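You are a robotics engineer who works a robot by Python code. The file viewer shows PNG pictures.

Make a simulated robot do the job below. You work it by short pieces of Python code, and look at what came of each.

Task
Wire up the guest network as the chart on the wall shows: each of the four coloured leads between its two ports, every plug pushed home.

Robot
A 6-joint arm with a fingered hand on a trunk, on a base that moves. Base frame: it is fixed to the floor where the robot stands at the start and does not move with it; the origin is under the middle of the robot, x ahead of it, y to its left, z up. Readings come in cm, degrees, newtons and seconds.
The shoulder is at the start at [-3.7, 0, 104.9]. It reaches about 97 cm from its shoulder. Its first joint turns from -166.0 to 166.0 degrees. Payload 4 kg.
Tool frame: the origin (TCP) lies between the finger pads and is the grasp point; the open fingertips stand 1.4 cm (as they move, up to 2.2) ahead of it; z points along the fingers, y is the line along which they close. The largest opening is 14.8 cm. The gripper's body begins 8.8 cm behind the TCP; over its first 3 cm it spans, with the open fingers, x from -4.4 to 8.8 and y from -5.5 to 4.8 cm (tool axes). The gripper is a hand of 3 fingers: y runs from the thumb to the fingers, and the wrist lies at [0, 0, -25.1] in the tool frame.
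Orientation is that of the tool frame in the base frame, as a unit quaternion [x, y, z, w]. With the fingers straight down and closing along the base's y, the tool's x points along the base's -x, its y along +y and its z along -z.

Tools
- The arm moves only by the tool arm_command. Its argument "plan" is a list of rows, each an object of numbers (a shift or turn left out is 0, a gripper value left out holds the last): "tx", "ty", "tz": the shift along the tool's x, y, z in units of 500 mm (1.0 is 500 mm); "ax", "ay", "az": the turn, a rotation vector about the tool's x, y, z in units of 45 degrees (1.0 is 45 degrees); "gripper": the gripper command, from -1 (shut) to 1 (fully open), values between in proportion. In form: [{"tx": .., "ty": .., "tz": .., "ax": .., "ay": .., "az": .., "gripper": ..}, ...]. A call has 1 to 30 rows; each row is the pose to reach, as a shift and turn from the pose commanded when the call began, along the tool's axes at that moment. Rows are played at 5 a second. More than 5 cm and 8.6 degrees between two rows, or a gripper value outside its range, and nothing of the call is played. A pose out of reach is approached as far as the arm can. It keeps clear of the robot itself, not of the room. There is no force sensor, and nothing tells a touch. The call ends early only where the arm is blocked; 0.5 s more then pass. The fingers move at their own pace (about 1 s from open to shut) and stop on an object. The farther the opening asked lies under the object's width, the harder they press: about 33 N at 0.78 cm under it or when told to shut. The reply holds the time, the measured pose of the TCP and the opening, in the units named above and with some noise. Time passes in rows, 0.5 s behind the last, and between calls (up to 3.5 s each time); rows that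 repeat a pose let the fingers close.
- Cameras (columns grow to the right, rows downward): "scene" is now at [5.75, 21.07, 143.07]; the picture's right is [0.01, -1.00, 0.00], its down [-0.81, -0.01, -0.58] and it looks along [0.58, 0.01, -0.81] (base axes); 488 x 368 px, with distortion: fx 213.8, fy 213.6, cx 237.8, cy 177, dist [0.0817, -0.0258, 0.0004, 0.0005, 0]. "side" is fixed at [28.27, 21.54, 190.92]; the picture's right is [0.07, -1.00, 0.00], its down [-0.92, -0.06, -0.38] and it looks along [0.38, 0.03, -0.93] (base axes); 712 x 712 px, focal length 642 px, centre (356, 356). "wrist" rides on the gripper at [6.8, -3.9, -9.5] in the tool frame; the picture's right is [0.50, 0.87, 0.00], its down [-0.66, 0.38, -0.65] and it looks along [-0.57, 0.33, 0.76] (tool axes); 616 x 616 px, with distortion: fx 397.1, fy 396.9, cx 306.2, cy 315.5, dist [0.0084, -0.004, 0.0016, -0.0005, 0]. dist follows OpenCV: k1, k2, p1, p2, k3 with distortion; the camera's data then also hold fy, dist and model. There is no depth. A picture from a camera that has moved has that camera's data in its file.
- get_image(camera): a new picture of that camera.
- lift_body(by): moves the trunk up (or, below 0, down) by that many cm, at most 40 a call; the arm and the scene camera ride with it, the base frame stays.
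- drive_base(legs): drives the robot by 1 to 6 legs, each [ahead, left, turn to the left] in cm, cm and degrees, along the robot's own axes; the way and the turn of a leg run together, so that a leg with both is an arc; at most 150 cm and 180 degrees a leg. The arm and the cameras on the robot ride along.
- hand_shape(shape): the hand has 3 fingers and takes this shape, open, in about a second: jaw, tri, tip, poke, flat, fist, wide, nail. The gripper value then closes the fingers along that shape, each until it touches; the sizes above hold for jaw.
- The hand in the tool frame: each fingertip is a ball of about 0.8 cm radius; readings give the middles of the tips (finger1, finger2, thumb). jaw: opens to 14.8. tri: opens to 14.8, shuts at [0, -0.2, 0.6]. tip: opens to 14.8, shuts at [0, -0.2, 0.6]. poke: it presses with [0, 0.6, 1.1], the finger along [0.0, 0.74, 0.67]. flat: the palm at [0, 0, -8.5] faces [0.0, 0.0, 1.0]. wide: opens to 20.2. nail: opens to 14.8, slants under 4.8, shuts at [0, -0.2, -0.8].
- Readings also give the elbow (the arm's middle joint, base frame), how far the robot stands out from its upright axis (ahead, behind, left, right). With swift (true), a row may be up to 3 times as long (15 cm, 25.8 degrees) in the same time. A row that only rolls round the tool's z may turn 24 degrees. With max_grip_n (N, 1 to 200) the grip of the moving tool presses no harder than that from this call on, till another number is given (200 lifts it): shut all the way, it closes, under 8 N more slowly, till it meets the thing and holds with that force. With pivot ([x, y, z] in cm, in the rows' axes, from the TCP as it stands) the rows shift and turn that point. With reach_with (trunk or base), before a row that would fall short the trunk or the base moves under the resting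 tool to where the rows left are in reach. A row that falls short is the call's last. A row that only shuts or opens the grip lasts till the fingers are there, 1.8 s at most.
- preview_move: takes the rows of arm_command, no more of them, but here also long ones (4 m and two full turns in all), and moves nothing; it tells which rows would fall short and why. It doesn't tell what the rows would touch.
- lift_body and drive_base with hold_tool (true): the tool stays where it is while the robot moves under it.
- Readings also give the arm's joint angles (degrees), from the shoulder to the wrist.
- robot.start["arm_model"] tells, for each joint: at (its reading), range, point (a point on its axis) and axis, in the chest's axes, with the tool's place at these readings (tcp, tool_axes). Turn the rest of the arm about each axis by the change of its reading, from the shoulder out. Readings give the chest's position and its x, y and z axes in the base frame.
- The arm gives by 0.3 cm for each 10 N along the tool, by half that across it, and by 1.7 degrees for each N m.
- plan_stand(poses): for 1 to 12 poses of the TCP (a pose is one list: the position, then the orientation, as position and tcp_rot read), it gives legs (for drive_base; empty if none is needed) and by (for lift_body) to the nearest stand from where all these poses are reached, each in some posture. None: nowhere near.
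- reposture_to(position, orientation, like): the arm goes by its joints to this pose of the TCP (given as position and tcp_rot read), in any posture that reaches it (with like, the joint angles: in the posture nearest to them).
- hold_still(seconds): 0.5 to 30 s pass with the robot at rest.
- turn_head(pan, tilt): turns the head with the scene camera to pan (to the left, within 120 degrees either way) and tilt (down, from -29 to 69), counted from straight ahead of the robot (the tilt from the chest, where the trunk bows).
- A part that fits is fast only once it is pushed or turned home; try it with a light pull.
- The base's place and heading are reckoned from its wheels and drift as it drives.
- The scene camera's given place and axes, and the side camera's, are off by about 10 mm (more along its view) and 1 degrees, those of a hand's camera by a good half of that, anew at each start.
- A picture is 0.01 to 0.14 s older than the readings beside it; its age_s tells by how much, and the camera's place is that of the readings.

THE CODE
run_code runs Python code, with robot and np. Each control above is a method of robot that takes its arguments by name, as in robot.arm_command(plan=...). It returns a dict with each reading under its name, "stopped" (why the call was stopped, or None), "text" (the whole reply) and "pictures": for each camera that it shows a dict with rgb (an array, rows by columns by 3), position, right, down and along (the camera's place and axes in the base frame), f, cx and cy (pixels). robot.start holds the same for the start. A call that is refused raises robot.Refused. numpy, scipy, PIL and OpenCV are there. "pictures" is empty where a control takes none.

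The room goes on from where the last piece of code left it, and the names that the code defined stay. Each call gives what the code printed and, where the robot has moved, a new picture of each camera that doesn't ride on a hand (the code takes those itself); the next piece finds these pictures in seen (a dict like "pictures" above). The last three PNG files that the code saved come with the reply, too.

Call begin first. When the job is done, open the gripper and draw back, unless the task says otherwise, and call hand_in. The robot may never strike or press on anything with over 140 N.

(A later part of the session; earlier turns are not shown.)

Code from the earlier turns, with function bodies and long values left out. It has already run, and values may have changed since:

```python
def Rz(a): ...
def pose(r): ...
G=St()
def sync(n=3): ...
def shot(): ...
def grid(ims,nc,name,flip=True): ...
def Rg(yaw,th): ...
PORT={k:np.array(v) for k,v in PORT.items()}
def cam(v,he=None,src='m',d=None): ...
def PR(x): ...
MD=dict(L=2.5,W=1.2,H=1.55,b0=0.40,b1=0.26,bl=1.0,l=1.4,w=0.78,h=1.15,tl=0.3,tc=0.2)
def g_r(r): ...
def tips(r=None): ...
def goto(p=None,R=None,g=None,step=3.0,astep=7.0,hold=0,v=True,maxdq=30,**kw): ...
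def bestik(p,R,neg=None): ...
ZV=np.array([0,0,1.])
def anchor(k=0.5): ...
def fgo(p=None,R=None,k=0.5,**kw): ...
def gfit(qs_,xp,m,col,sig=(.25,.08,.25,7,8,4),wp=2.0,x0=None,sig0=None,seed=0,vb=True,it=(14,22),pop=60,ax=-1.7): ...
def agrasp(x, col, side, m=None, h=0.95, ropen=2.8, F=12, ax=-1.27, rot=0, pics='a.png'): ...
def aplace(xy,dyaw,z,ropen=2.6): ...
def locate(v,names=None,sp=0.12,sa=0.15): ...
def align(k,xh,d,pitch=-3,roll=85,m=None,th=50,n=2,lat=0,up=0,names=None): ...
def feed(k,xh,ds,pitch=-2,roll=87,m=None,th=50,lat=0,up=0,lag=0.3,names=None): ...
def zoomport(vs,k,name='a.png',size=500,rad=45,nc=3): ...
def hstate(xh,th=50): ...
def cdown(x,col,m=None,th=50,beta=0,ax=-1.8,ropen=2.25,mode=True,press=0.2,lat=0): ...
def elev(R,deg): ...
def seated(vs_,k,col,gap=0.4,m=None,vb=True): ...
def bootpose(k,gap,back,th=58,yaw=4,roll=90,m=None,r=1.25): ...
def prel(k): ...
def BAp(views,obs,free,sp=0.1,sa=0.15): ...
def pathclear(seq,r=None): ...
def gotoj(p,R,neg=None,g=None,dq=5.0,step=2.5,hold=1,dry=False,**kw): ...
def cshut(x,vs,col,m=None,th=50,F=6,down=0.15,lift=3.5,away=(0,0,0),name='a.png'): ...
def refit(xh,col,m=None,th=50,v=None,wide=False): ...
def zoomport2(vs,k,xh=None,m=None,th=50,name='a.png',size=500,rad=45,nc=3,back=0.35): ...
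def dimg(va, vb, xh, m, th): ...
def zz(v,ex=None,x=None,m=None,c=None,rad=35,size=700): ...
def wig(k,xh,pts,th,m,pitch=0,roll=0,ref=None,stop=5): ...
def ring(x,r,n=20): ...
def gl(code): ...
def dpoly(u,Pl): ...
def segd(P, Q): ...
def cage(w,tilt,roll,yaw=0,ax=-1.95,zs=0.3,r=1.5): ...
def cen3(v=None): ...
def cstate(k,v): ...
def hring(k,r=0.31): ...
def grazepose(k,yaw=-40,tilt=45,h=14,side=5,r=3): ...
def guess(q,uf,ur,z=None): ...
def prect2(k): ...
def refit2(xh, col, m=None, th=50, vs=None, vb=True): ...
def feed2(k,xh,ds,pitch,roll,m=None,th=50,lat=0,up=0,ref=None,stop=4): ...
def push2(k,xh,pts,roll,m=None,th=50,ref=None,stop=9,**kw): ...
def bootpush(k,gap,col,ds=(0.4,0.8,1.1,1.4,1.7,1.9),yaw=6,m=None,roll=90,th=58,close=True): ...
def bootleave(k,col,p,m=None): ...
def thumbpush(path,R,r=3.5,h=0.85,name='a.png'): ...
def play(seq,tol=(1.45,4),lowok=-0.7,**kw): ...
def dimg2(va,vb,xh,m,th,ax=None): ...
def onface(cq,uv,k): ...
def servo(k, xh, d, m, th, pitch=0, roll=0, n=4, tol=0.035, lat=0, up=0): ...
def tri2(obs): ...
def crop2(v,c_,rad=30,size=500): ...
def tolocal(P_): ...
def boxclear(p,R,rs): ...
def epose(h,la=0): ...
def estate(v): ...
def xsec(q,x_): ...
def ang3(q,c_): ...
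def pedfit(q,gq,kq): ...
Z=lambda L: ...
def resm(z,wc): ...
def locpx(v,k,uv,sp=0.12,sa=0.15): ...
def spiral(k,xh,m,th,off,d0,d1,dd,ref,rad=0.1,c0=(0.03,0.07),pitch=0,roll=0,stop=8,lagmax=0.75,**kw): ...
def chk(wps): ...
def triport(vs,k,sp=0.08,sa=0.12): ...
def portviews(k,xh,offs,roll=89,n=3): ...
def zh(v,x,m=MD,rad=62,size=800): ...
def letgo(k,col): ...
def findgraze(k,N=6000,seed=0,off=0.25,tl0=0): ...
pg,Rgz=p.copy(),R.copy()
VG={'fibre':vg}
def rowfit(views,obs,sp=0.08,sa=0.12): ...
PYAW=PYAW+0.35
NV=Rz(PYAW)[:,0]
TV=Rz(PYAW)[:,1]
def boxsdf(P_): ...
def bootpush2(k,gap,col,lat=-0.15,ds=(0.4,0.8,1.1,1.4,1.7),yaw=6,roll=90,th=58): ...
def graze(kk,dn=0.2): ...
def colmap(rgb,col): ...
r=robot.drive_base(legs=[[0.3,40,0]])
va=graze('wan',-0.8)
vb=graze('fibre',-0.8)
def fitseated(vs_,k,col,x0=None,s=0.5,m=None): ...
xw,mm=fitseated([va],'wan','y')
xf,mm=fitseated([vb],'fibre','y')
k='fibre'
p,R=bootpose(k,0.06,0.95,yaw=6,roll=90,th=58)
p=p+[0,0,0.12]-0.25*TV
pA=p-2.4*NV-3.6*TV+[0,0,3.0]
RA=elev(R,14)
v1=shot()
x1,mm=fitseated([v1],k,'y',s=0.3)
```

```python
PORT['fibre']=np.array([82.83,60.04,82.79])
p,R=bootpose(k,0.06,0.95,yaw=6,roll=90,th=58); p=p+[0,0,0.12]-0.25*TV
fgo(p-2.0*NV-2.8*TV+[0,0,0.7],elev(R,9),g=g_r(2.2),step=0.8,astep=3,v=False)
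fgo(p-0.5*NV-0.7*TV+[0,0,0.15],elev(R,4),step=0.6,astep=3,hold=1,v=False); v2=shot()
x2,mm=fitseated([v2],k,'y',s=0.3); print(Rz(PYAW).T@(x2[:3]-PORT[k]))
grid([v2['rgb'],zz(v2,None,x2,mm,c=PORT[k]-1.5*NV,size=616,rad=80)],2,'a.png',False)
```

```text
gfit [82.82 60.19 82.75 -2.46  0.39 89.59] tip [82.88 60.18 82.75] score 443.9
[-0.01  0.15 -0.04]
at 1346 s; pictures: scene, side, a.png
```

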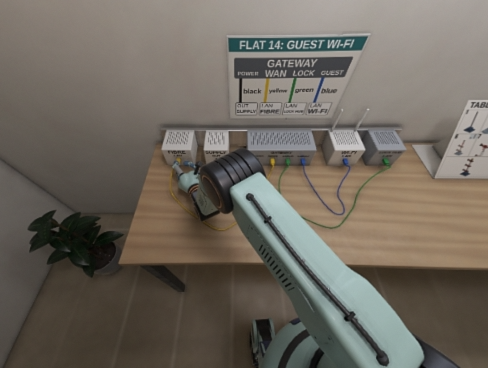

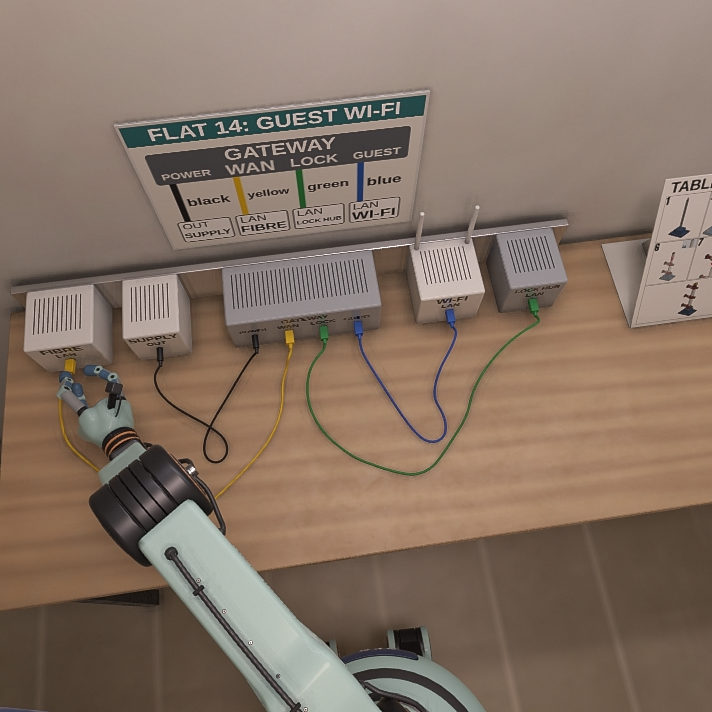

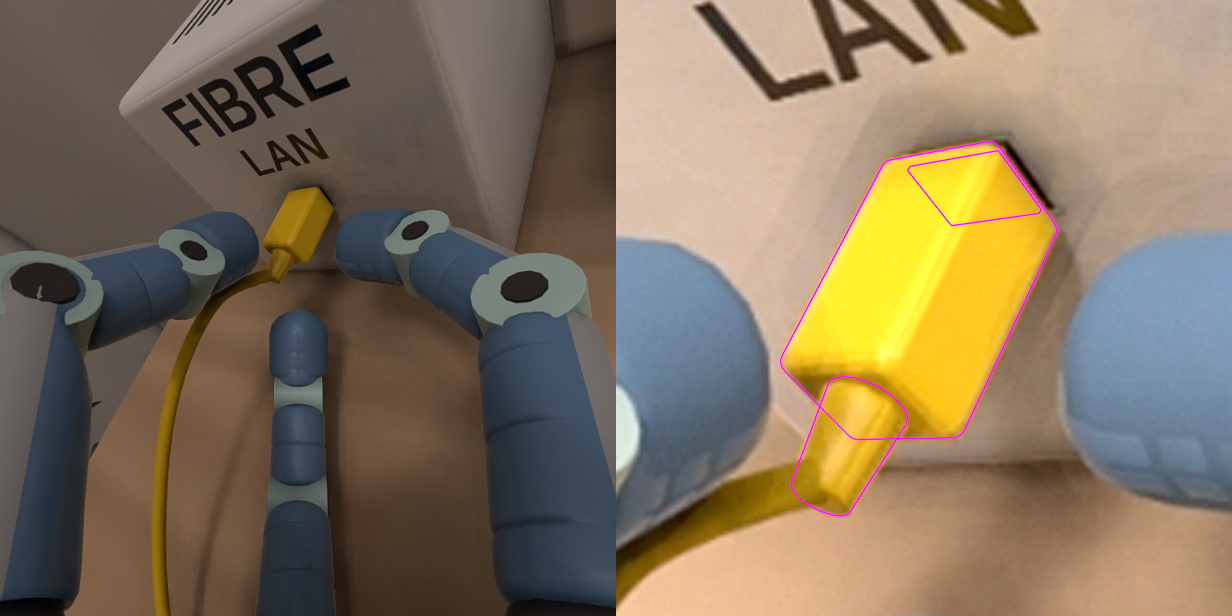

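```python
PORT['fibre']=np.array([82.85,60.10,82.78])
pb,vs=bootpush2(k,0.06,'y',lat=-0.3,ds=(0.3,0.6,0.9,1.2))
grid([zz(q,None,c=PORT[k]-1.8*NV,rad=80,size=450) for q in vs],3,'a.png',False)
```

```text
(1.97, 0, 0.18, 6) (1.5, 0, -0.38, 6)
off [0.18 0.09 0.13] []
w 0.0 [-0.23 -0.1   0.02]
0.3 [0.14 0.17 0.07] lag 0.16 w 0.0 0
0.6 [0.17 0.17 0.09] lag 0.43 w 0.0 0
0.9 [0.06 0.1  0.04] lag 0.84 w 0.0 0
1.2 [ 0.07 -0.07  0.2 ] lag 1.13 w 0.0 0
at 1353 s; pictures: scene, side, a.png
```

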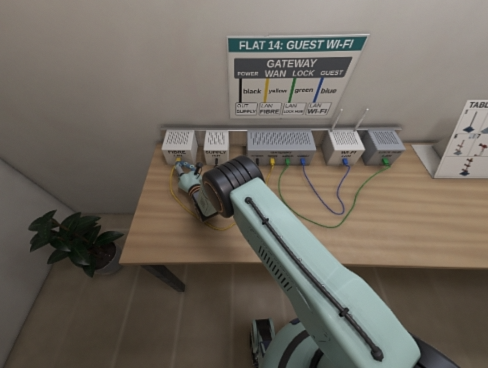

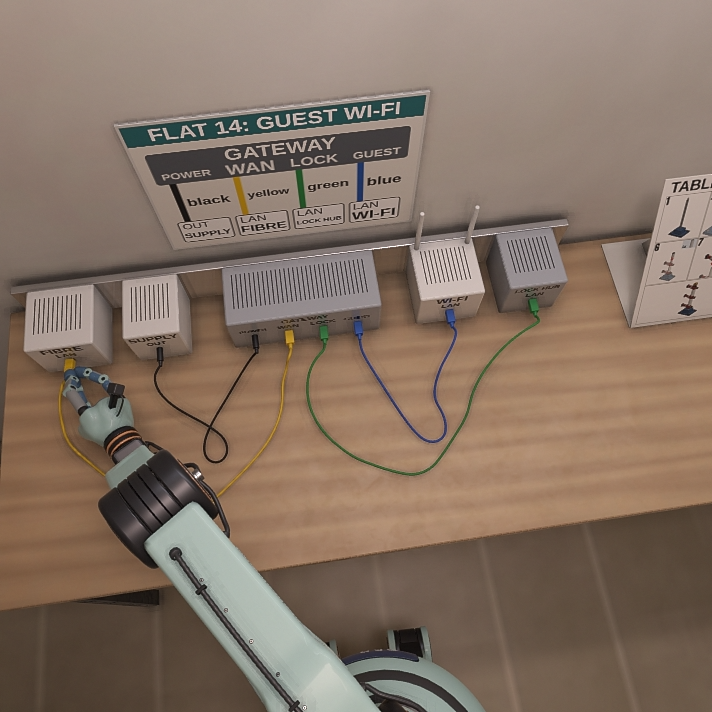

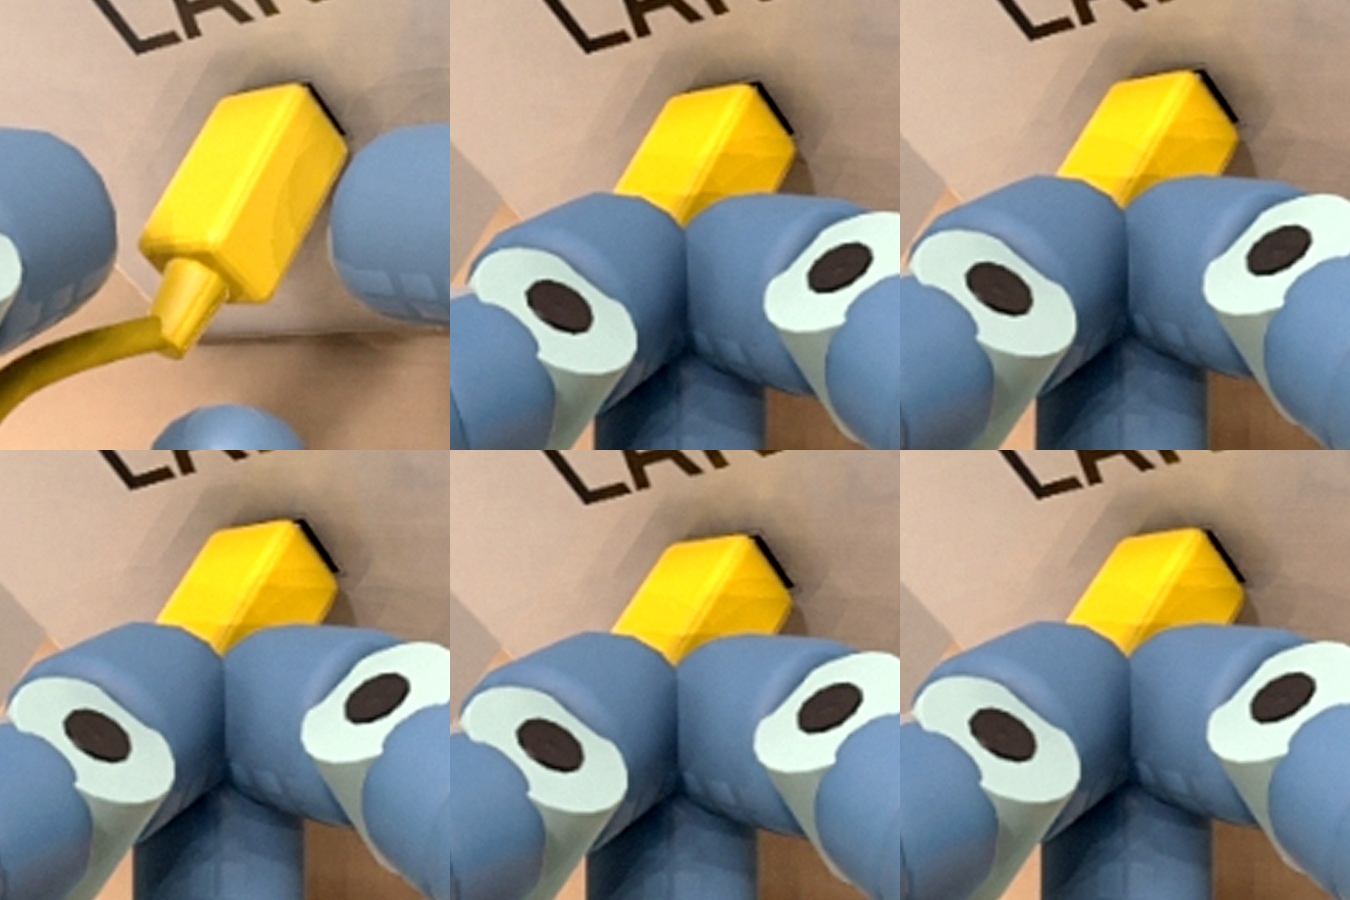

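```python
out=[]
for d,la in((0.6,0),(0.6,-0.15),(0.6,-0.3),(0.85,-0.3),(0.3,-0.3)):
    r=goto(pb+d*NV+la*TV,step=0.2,hold=1,v=False); v=shot(); out.append(v); print(d,la,Rz(PYAW).T@(v['pt']-pb),r['grip_width'])
grid([zz(q,None,c=PORT[k]-0.8*NV,rad=50,size=400) for q in out],5,'a.png',False)
```

```text
0.6 0 [0.05 0.01 0.2 ] 0.0
0.6 -0.15 [ 0.05 -0.01  0.18] 0.0
0.6 -0.3 [ 0.19 -0.23  0.1 ] 0.0
0.85 -0.3 [ 0.22 -0.27  0.11] 0.0
0.3 -0.3 [ 0.19 -0.21  0.04] 0.0
at 1357 s; pictures: scene, side, a.png
```

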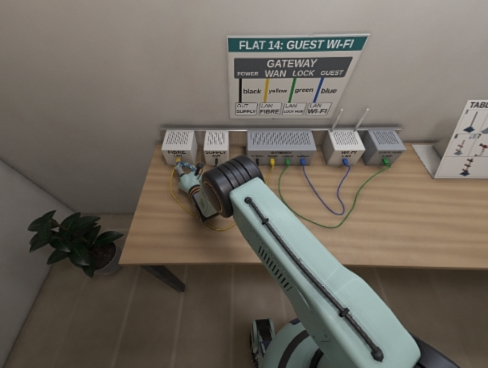

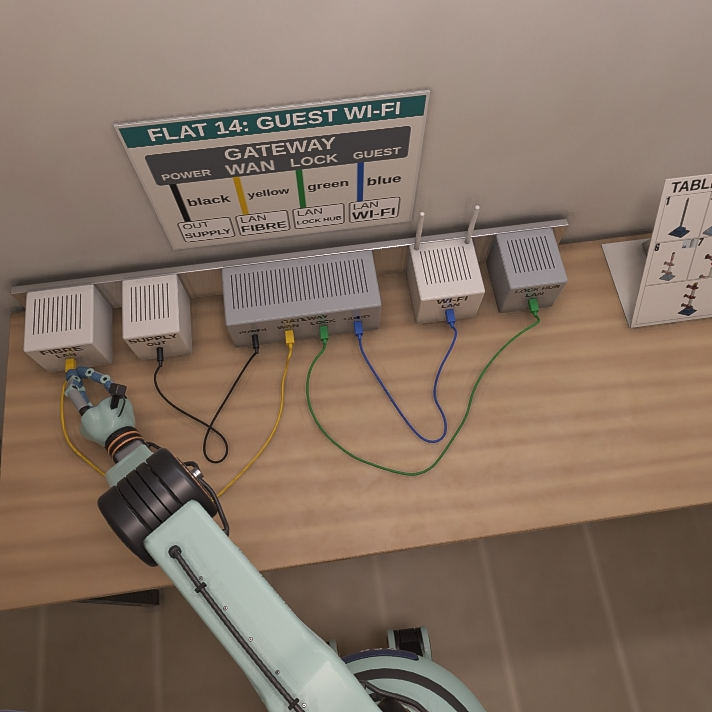

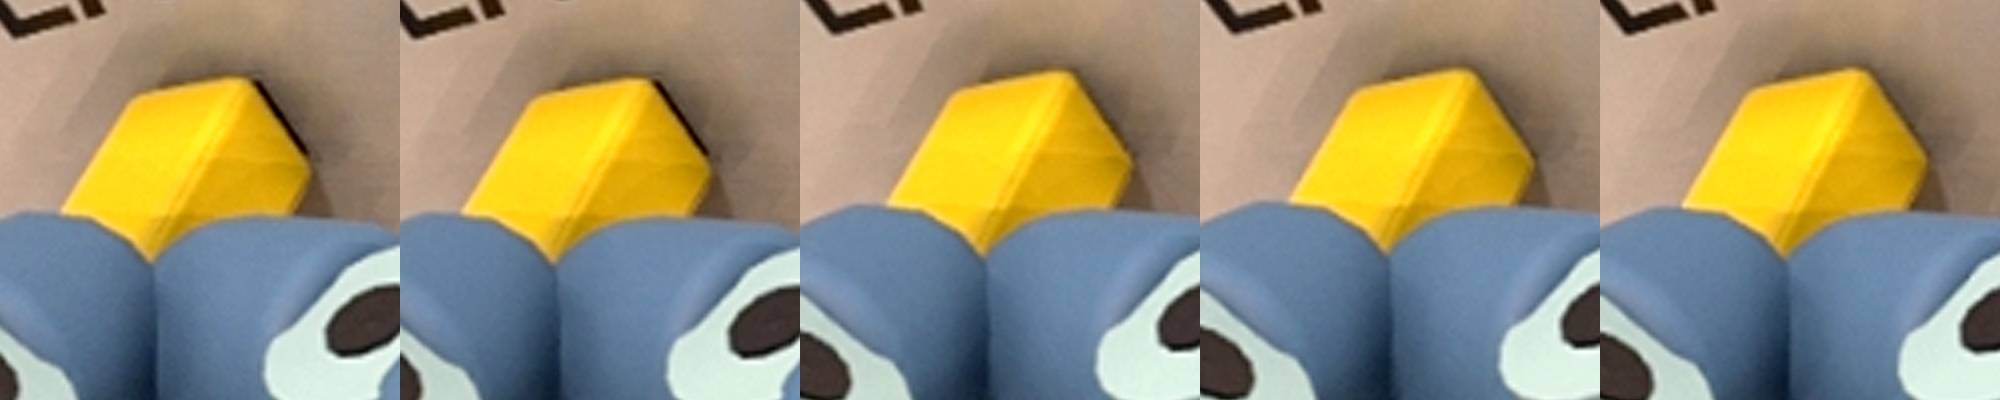

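```python
gap=bootleave(k,'y',pb-0.3*TV-0.33*NV)
fgo(G.p+[-5,-3,8],step=1.5,v=False)
gotoj((70,50,96),Rgz,neg=False); anchor(0.7)
for kk in('fibre','supply','power','wan'): VG[kk]=graze(kk)
grid([zz(VG[kk],None,c=PORT[kk]-0.7*NV,size=480,rad=40) for kk in('fibre','supply','power','wan','lock','guest','wifi','hub')[:4]],4,'b.png',False)
```

```text
unload [-0.15 -0.13 -0.12]
fibre gap -0.09 off [-0.01 -0.02] ang [ 0.12  0.68 90.36]
fibre gap 0.03 off [0.05 0.02] ang [ 0.05  0.21 90.71]
fibre gap -0.09 off [ 0.04 -0.03] ang [-1.18  1.56 90.13]
at [69.9  49.88 96.09] err [-0.1  -0.12  0.09] ang 0.08 w 5.2 q [-35.9, 42.6, 0.0, 78.9, -13.3, 45.7, 164.0]
(2.99, 1, 7.09, 4)
fibre [-0.45 -3.14 15.18]
(2.88, 9, 7.14, 4)
supply [-0.51 -3.31 15.01]
(2.69, 1, 7.14, 4)
power [-0.27 -3.3  15.27]
(2.7, 1, 7.14, 4)
wan [-0.24 -3.12 15.19]
at 1384 s; pictures: scene, side, a.png, b.png
```

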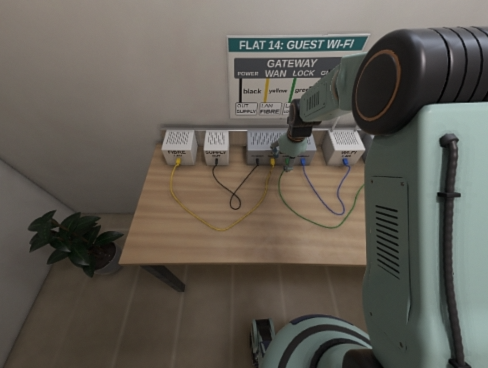

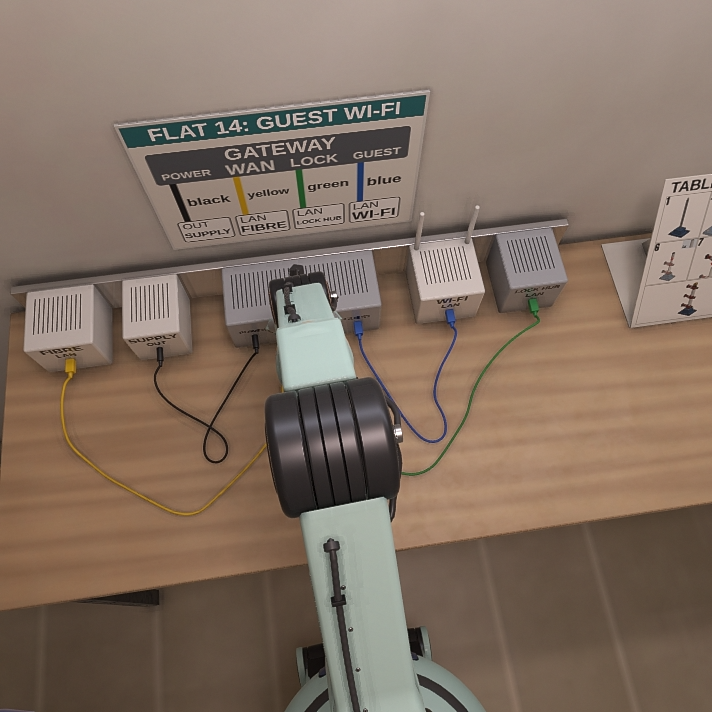

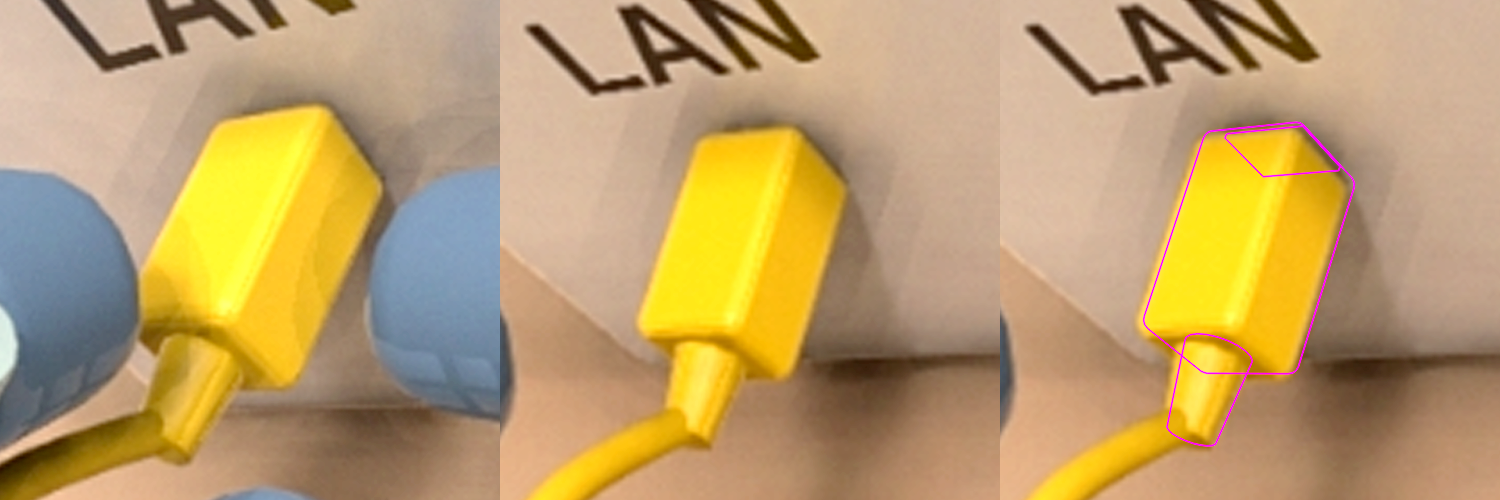

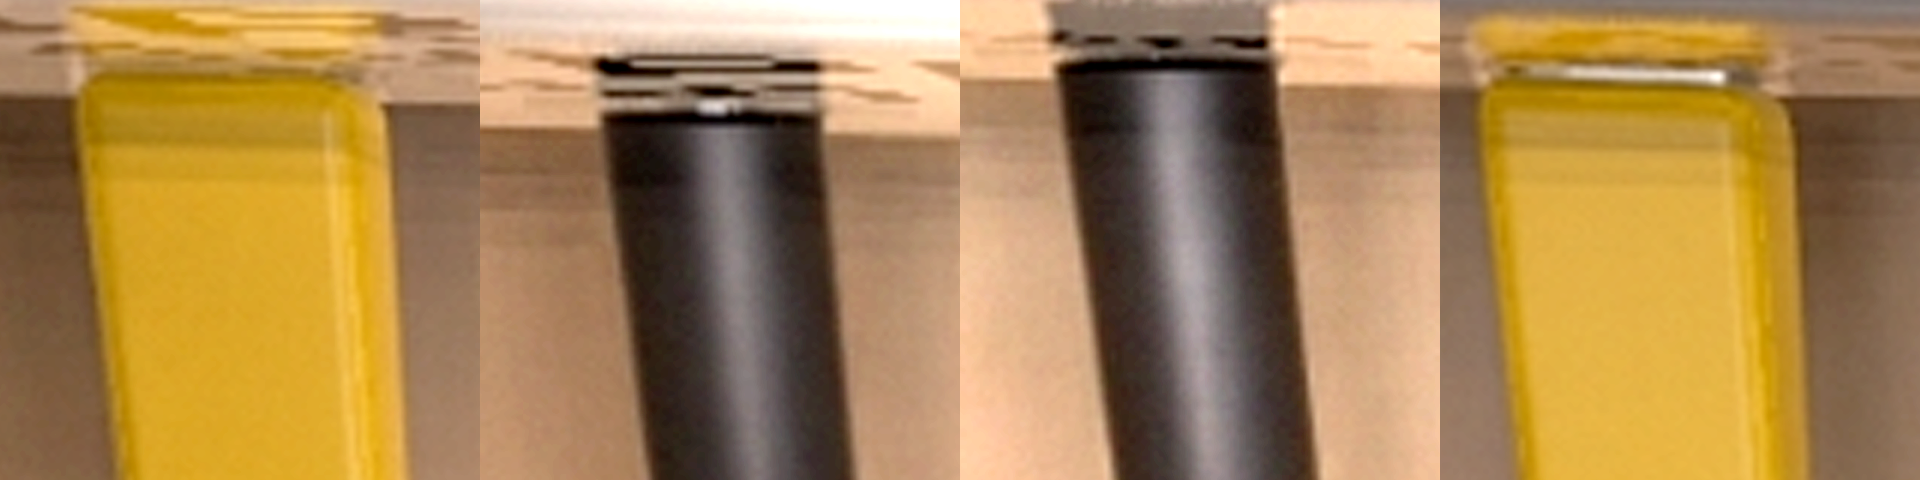

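```python
def bp0(k,m=None,gap=0.06,th=72):
    p,R=bootpose(k,gap,0.95,th=th,yaw=0,roll=0,m=m); return p+[0,0,0.1],R
def come0(k,col,m=None,first=False):
    p,R=bp0(k,m)
    if first:
        gotoj(p+[-4,0,8],elev(R,15),neg=True,g=g_r(2.3)); anchor(0.7)
    else: fgo(p+[-3,0,6],elev(R,8),g=g_r(2.3),step=2,v=False)
    fgo(p+[-2.2,0,3.2],R,step=1.2,astep=4,hold=2,v=False); v1=shot()
    x1,mm=fitseated([v1],k,col,s=0.3,m=m); print(Rz(PYAW).T@(x1[:3]-PORT[k]))
    fgo(p+[-0.9,0,1.2],R,step=0.8,hold=2,v=False); v2=shot()
    x2,mm=fitseated([v2],k,col,s=0.3,m=m); print(Rz(PYAW).T@(x2[:3]-PORT[k]),G.last['joint angles'])
    grid([v1['rgb'],v2['rgb'],zz(v2,None,x2,mm,c=PORT[k]-1.5*NV,size=616,rad=80)],3,'a.png',False)
    return x1,x2
k='lock'; print(boxclear(*bp0(k),[2.3]*3),bestik(*bp0(k),neg=True))
fgo((70,14,94),step=2,v=False)
x1,x2=come0(k,'g',first=True)
```

```text
(1.73, 0, 3.1, 9) [  0.81  61.83   0.   115.01   0.37 -74.51  60.09]
at [74.69 13.83 91.66] err [ 0.04  0.01 -0.04] ang 0.21 w 3.06 q [0.9, 39.2, 0.0, 128.0, 0.4, -50.0, 59.9]
gfit [82.4  13.84 82.91 -2.47  0.7  89.71] tip [82.46 13.84 82.91] score 85.6
[-0.11  0.07  0.08]
gfit [82.49 13.9  82.98 -3.54  0.7  89.1 ] tip [82.55 13.9  82.98] score 145.8
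[-0.03  0.14  0.15] [1.1, 59.6, 0.0, 117.8, -0.1, -74.9, 60.3]
at 1392 s; pictures: scene, side, a.png
```

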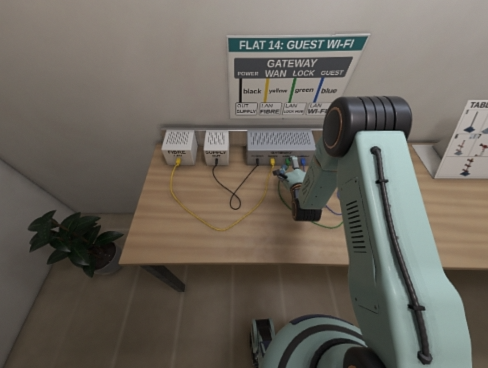

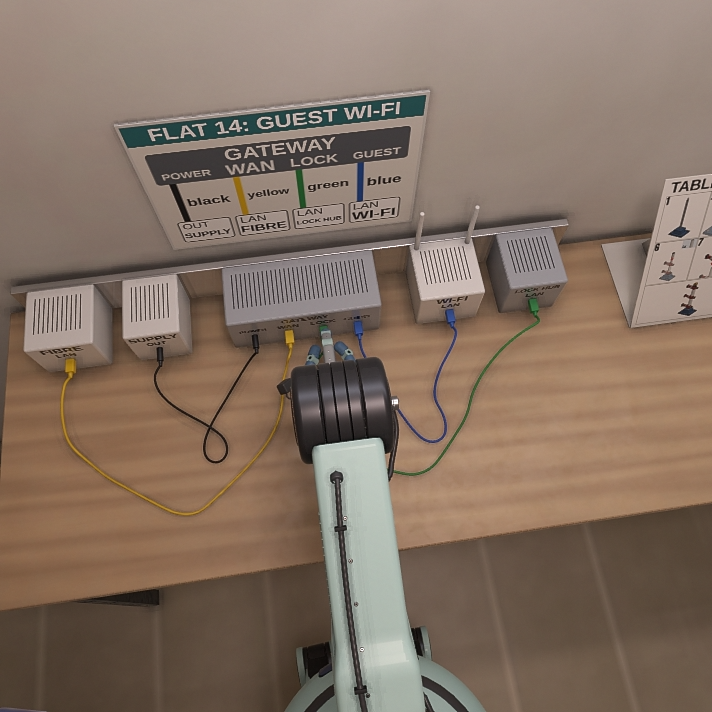

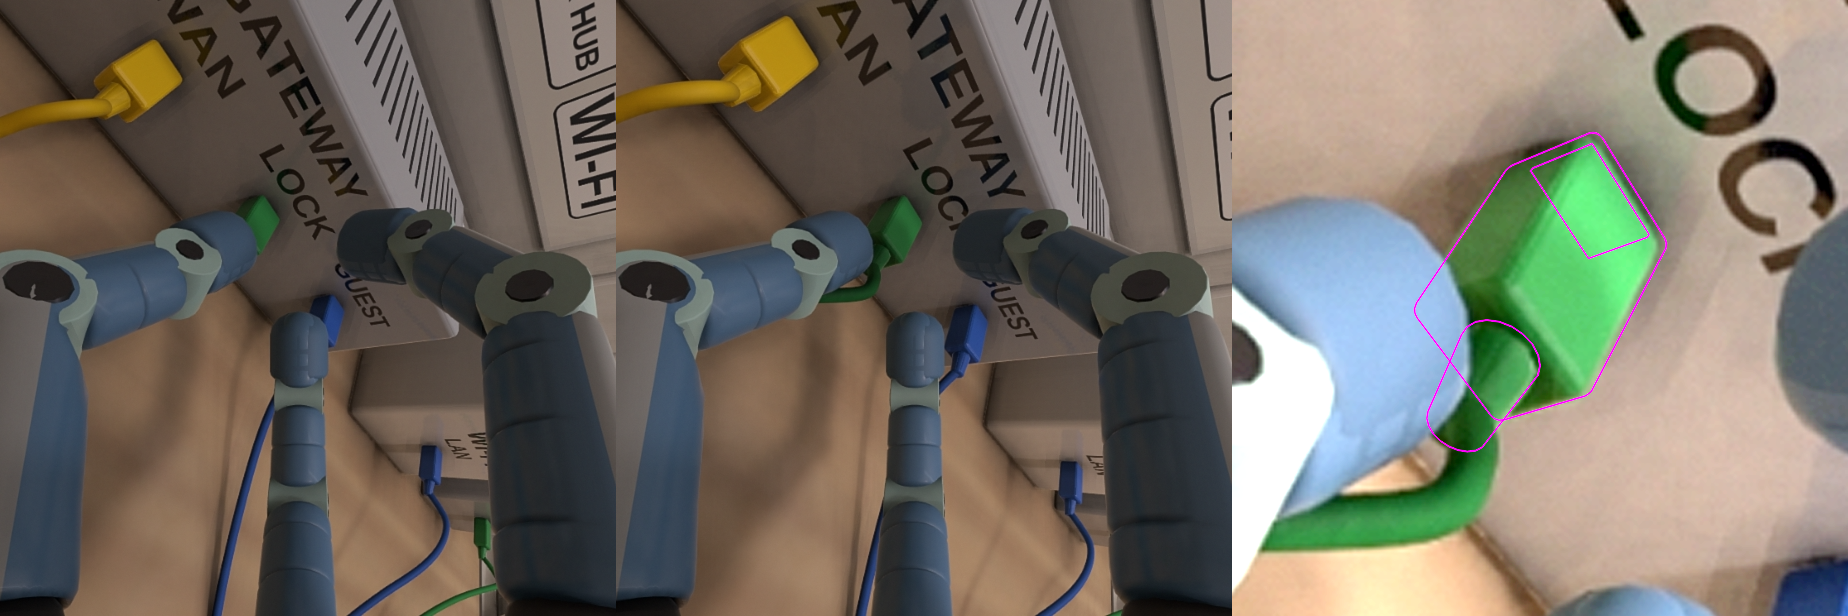

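```python
def press0(k,m=None,pts=((0.3,0,0),(0.6,0,0),(0.85,0,0),(0.8,-0.15,0),(0.8,-0.3,0),(1.05,-0.25,0),(0.3,-0.15,0))):
    p,R=bp0(k,m)
    fgo(p+[-0.2,0,0],R,step=0.4,hold=1,v=False); goto(p,R,hold=1,v=False); out=[shot()]
    r=goto(g=g_r(0.9),hold=4,max_grip_n=6,v=False); print('w',r['grip_width'],r['fingertips'],Rz(PYAW).T@(pose(r)[0]-p)); out.append(shot())
    for d,la,up in pts:
        r=goto(p+d*NV+la*TV+up*ZV,step=0.2,hold=1,v=False); v=shot(); out.append(v); e=Rz(PYAW).T@(v['pt']-p); print((d,la,up),e,'lag %.2f'%(d-e[0]),r['grip_width'])
        if d-e[0]>1.05: break
    grid([zz(q,None,c=PORT[k]-1.3*NV,rad=70,size=380) for q in out],5,'a.png',False)
    return p,R
PORT['lock']=PORT['lock']+[0,0.05,0.03]
p,R=press0(k)
```

```text
w 0.22 [[0.22, 0.1, 0.52], [-0.89, 0.58, 0.48], [-0.03, -0.85, 0.55]] [ 0.12 -0.02  0.04]
(0.3, 0, 0) [ 0.32  0.12 -0.09] lag -0.02 0.15
(0.6, 0, 0) [ 0.24 -0.07 -0.08] lag 0.36 0.16
(0.85, 0, 0) [ 0.46 -0.01  0.07] lag 0.39 0.18
(0.8, -0.15, 0) [ 0.46 -0.05  0.09] lag 0.34 0.2
(0.8, -0.3, 0) [ 0.33 -0.08 -0.02] lag 0.47 0.19
(1.05, -0.25, 0) [ 0.34 -0.09 -0.04] lag 0.71 0.22
(0.3, -0.15, 0) [ 0.34 -0.04 -0.06] lag -0.04 0.19
at 1402 s; pictures: scene, side, a.png
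```

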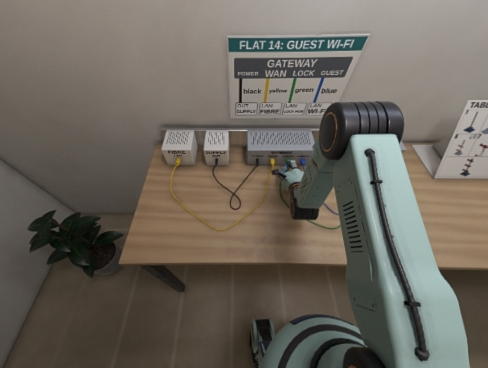

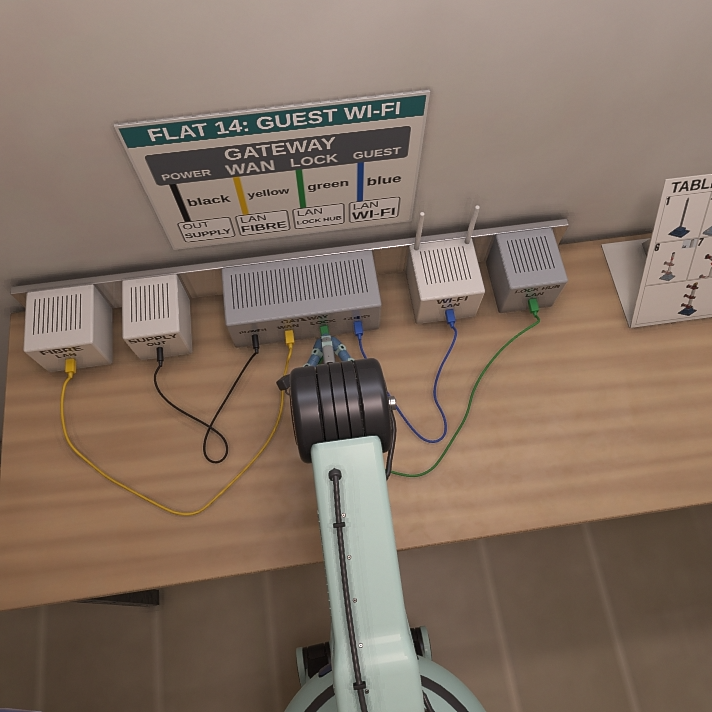

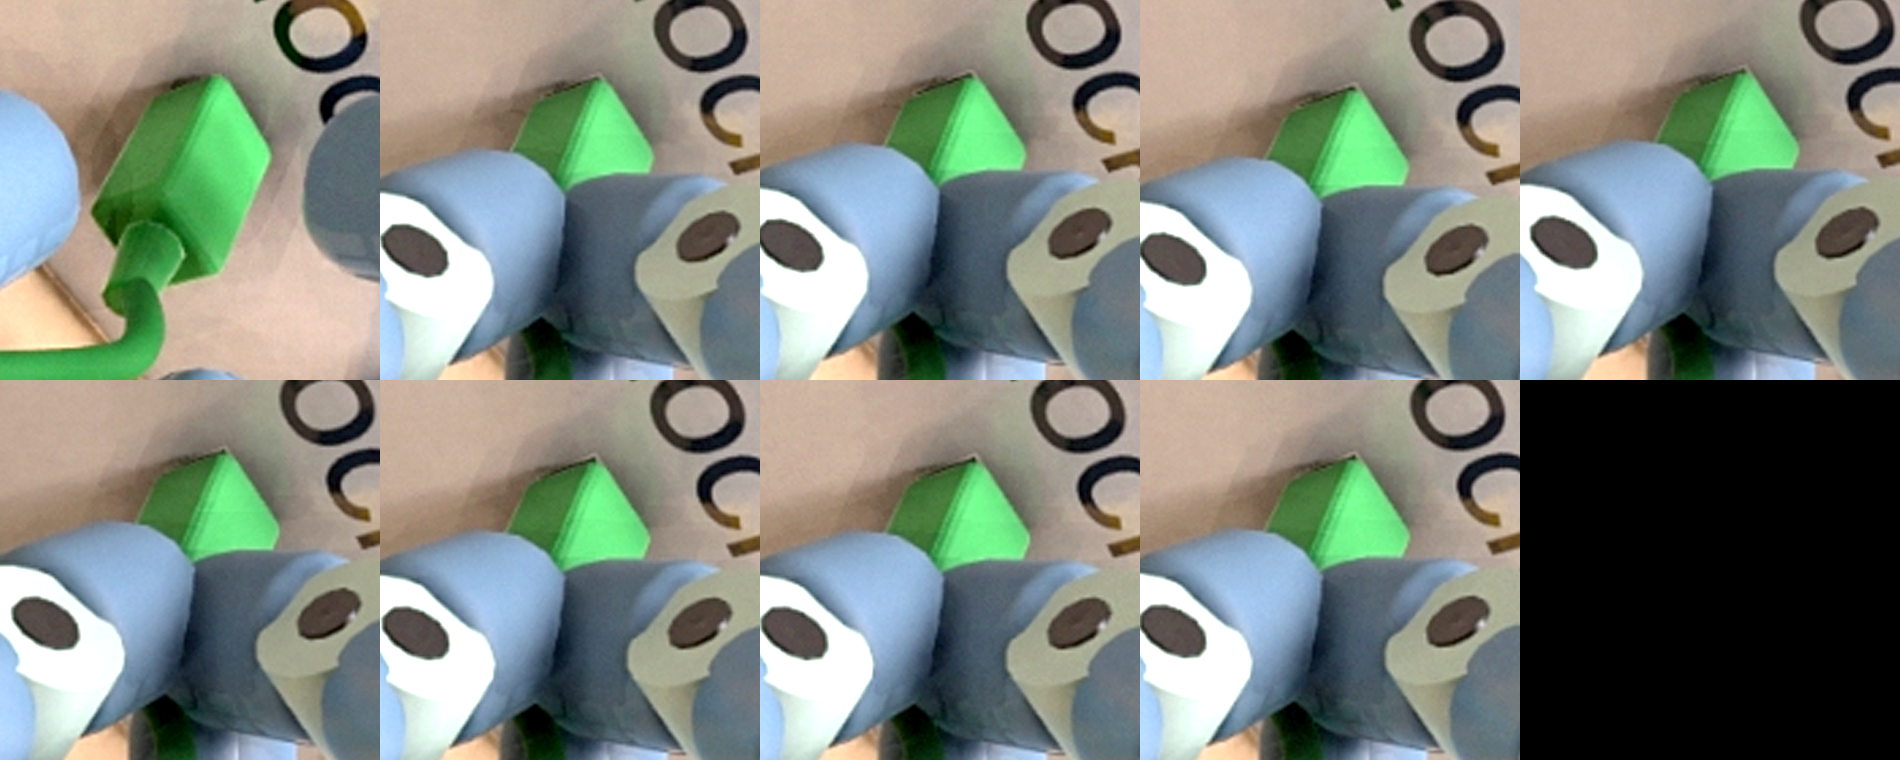

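```python
out=[]
r=goto(p+0.1*NV-0.05*TV,g=g_r(1.3),hold=3,max_grip_n=10,v=False); out.append(shot()); print(r['grip_width'],r['fingertips'])
x_=np.r_[PORT[k],PYAW,0,0]; print(((tips()-x_[:3])@PR(x_)))
for d,la,up in((0.5,-0.05,0.05),(0.8,-0.05,0.1),(0.85,-0.2,0.2),(1.05,-0.1,0.25),(0.35,-0.08,0.1)):
    r=goto(p+d*NV+la*TV+up*ZV,step=0.2,hold=1,v=False); v=shot(); out.append(v); e=Rz(PYAW).T@(v['pt']-p); print((d,la,up),e,'lag %.2f'%(d-e[0]),r['grip_width'])
grid([zz(q,None,c=PORT[k]-1.3*NV,rad=70,size=450) for q in out],3,'a.png',False)
```

```text
1.0 [[1.08, 0.63, 0.59], [-1.03, 0.6, 0.67], [-0.08, -1.29, 0.59]]
[[-2.93 -0.09  1.97]
 [-3.43 -1.12  0.19]
 [-3.53  0.99  0.1 ]]
(0.5, -0.05, 0.05) [ 0.6  -0.14  0.03] lag -0.10 0.99
(0.8, -0.05, 0.1) [0.66 0.04 0.02] lag 0.14 0.95
(0.85, -0.2, 0.2) [0.65 0.02 0.18] lag 0.20 0.92
(1.05, -0.1, 0.25) [ 0.8  -0.02  0.32] lag 0.25 1.03
(0.35, -0.08, 0.1) [ 0.53 -0.    0.09] lag -0.18 0.91
at 1408 s; pictures: scene, side, a.png
```

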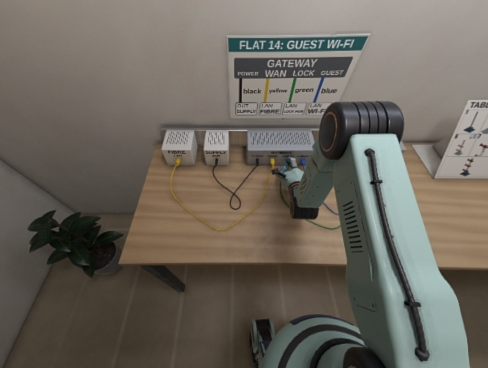

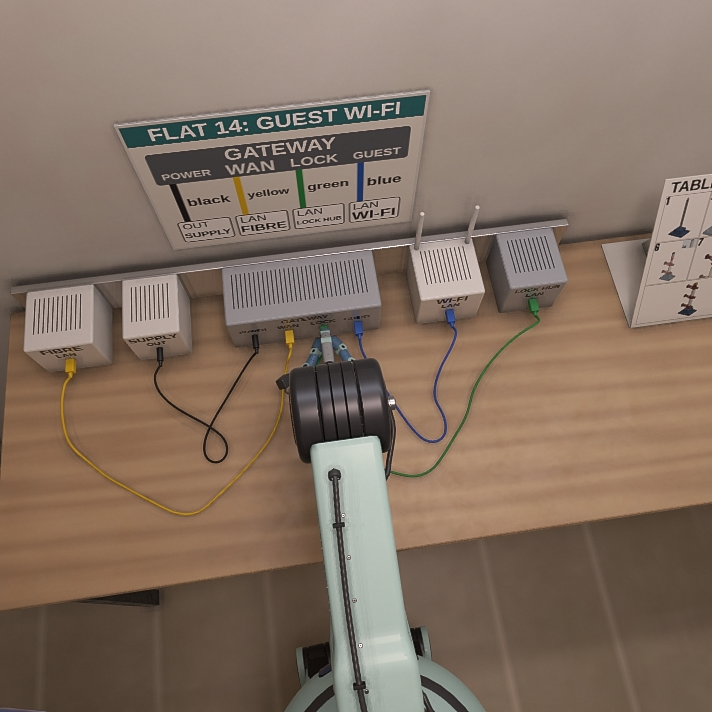

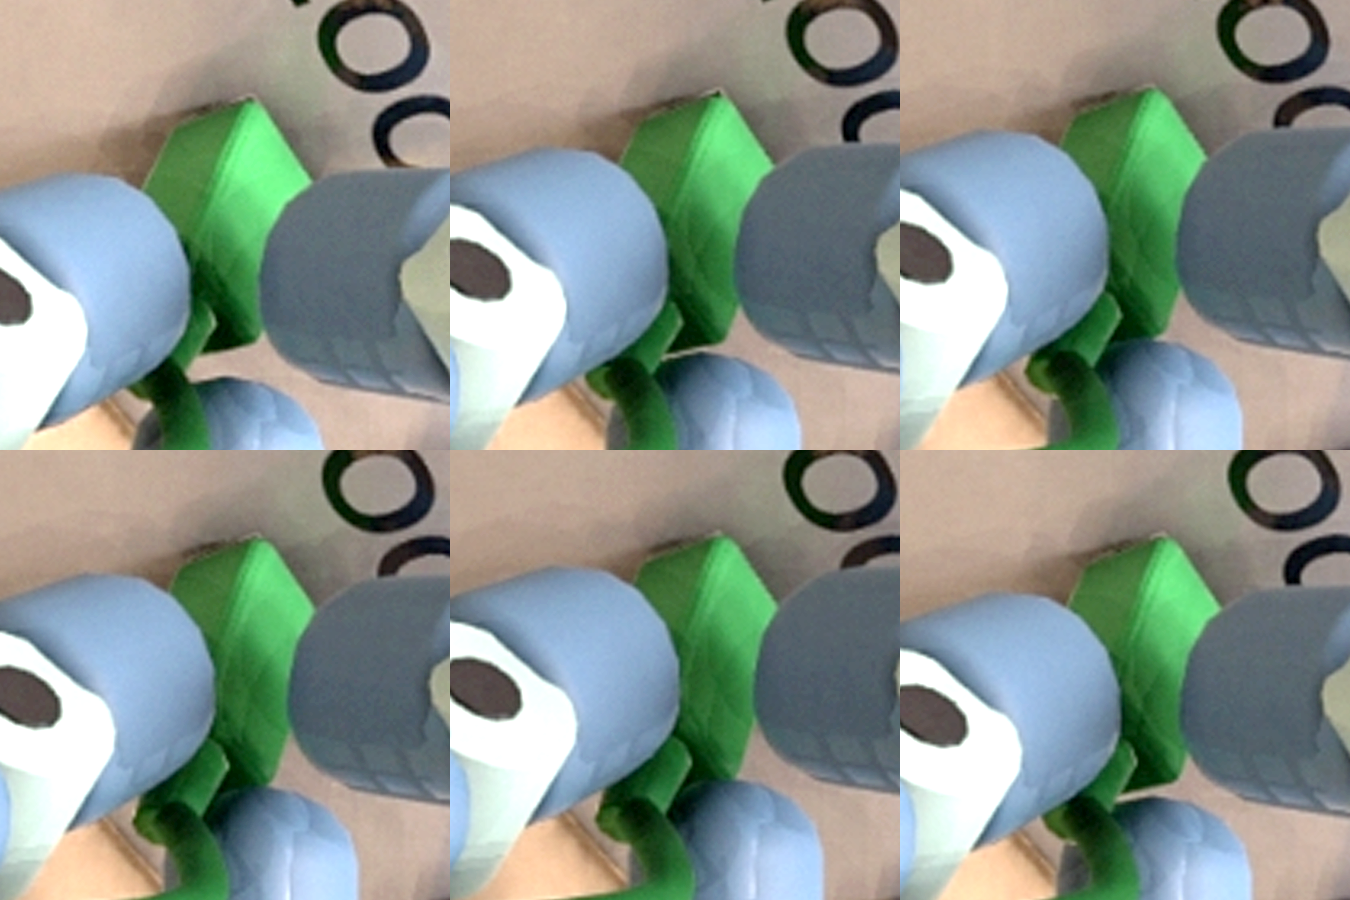

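```python
out=[]
for d,la,up in((0.9,-0.05,0.1),(1.2,-0.05,0.1),(1.45,-0.05,0.1),(1.35,-0.25,0.1),(1.35,-0.05,0.1),(0.5,-0.05,0.1)):
    r=goto(p+d*NV+la*TV+up*ZV,step=0.2,hold=1,v=False); v=shot(); out.append(v); e=Rz(PYAW).T@(v['pt']-p); print((d,la,up),e,'lag %.2f'%(d-e[0]),r['grip_width'])
    if r['grip_width']>1.3: print('spreading'); break
def leave0(p,R):
    goto(p+0.2*NV+[0,0,0.1],R,g=g_r(2.2),hold=2,step=0.4,v=False)
    goto(p+[-0.9,0,1.2],R,step=0.6,v=False); fgo(p+[-2.2,0,3.5],R,step=1.0,v=False); fgo(p+[-3,0,6.5],elev(R,8),step=1.5,v=False)
leave0(p,R); out.append(shot())
grid([zz(q,None,c=PORT[k]-1.3*NV,rad=70,size=450) for q in out],4,'a.png',False)
```

```text
(0.9, -0.05, 0.1) [0.72 0.03 0.07] lag 0.18 1.09
(1.2, -0.05, 0.1) [0.92 0.08 0.13] lag 0.28 1.04
(1.45, -0.05, 0.1) [0.88 0.01 0.03] lag 0.57 0.95
(1.35, -0.25, 0.1) [ 1.48 -0.06  0.07] lag -0.13 0.89
(1.35, -0.05, 0.1) [ 1.5  -0.09 -0.01] lag -0.15 1.02
(0.5, -0.05, 0.1) [ 0.66  0.03 -0.07] lag -0.16 1.0
at 1418 s; pictures: scene, side, a.png
```

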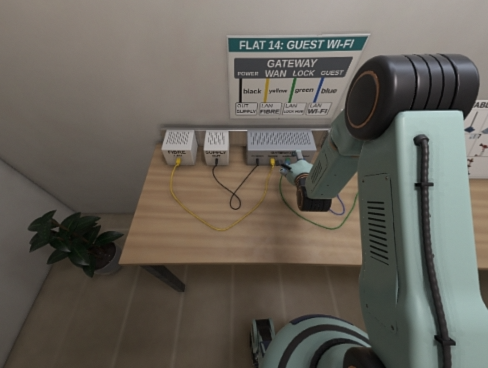

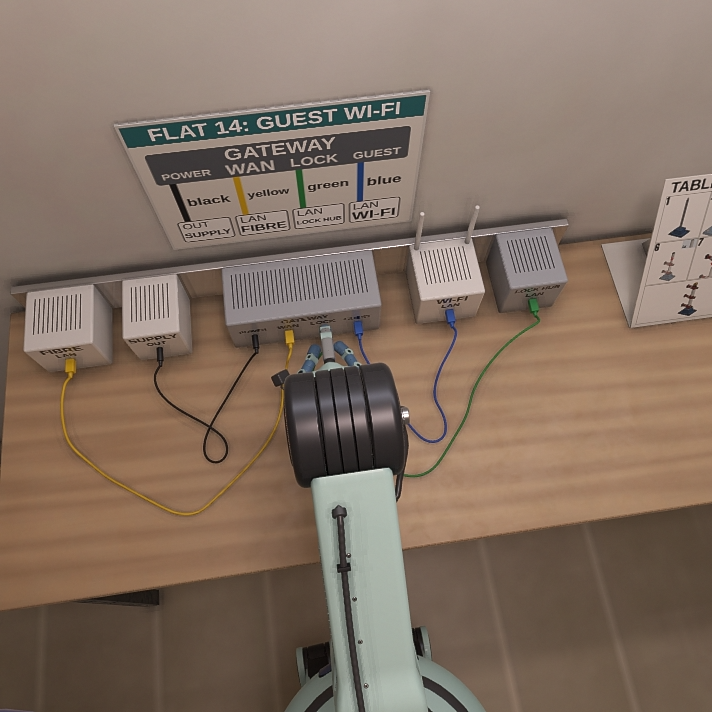

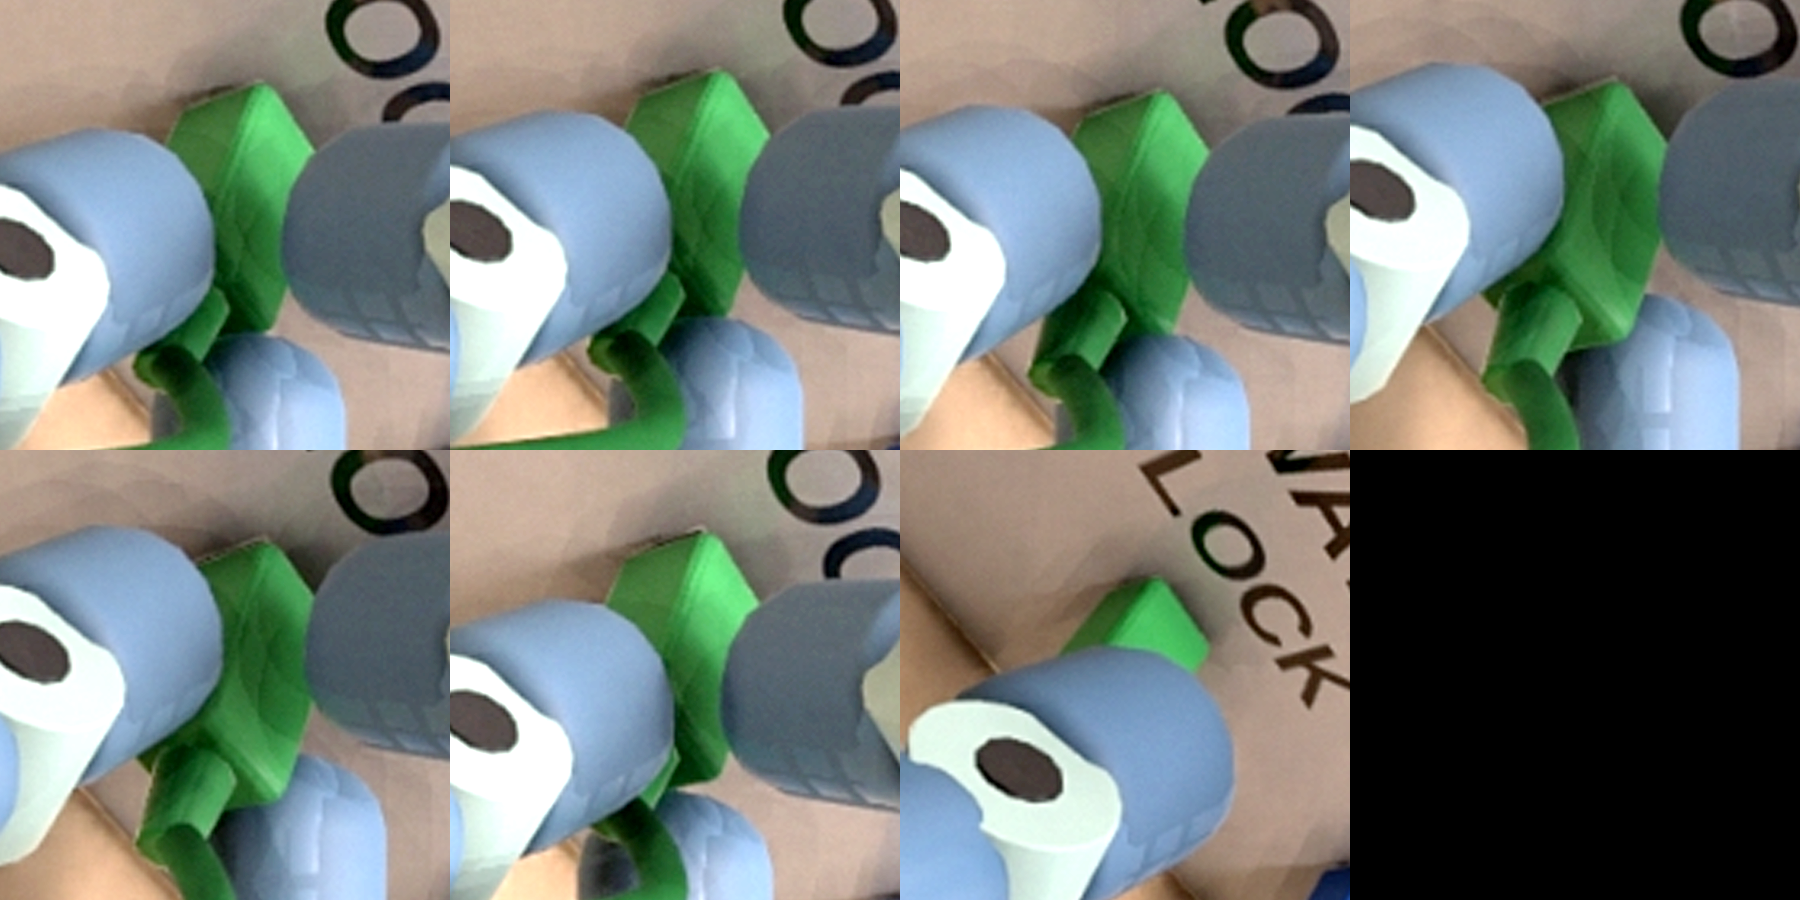

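```python
gotoj((72,12,94),Rgz,neg=False); anchor(0.7)
vl=graze('lock')
grid([zz(q,None,c=cc-0.7*NV,size=500,rad=40) for q,cc in((VG['lock'],PORT['lock']-[-0.07,0.83,0]),(vl,PORT['lock']))],2,'a.png',False)
```

```text
at [72.   11.85 93.94] err [ 0.   -0.15 -0.06] ang 0.24 w 2.88 q [3.4, 31.9, 0.0, 102.5, 2.0, 29.2, 114.7]
(2.7, 1, 7.17, 4)
lock [-0.57 -3.35 15.3 ]
at 1425 s; pictures: scene, side, a.png
```

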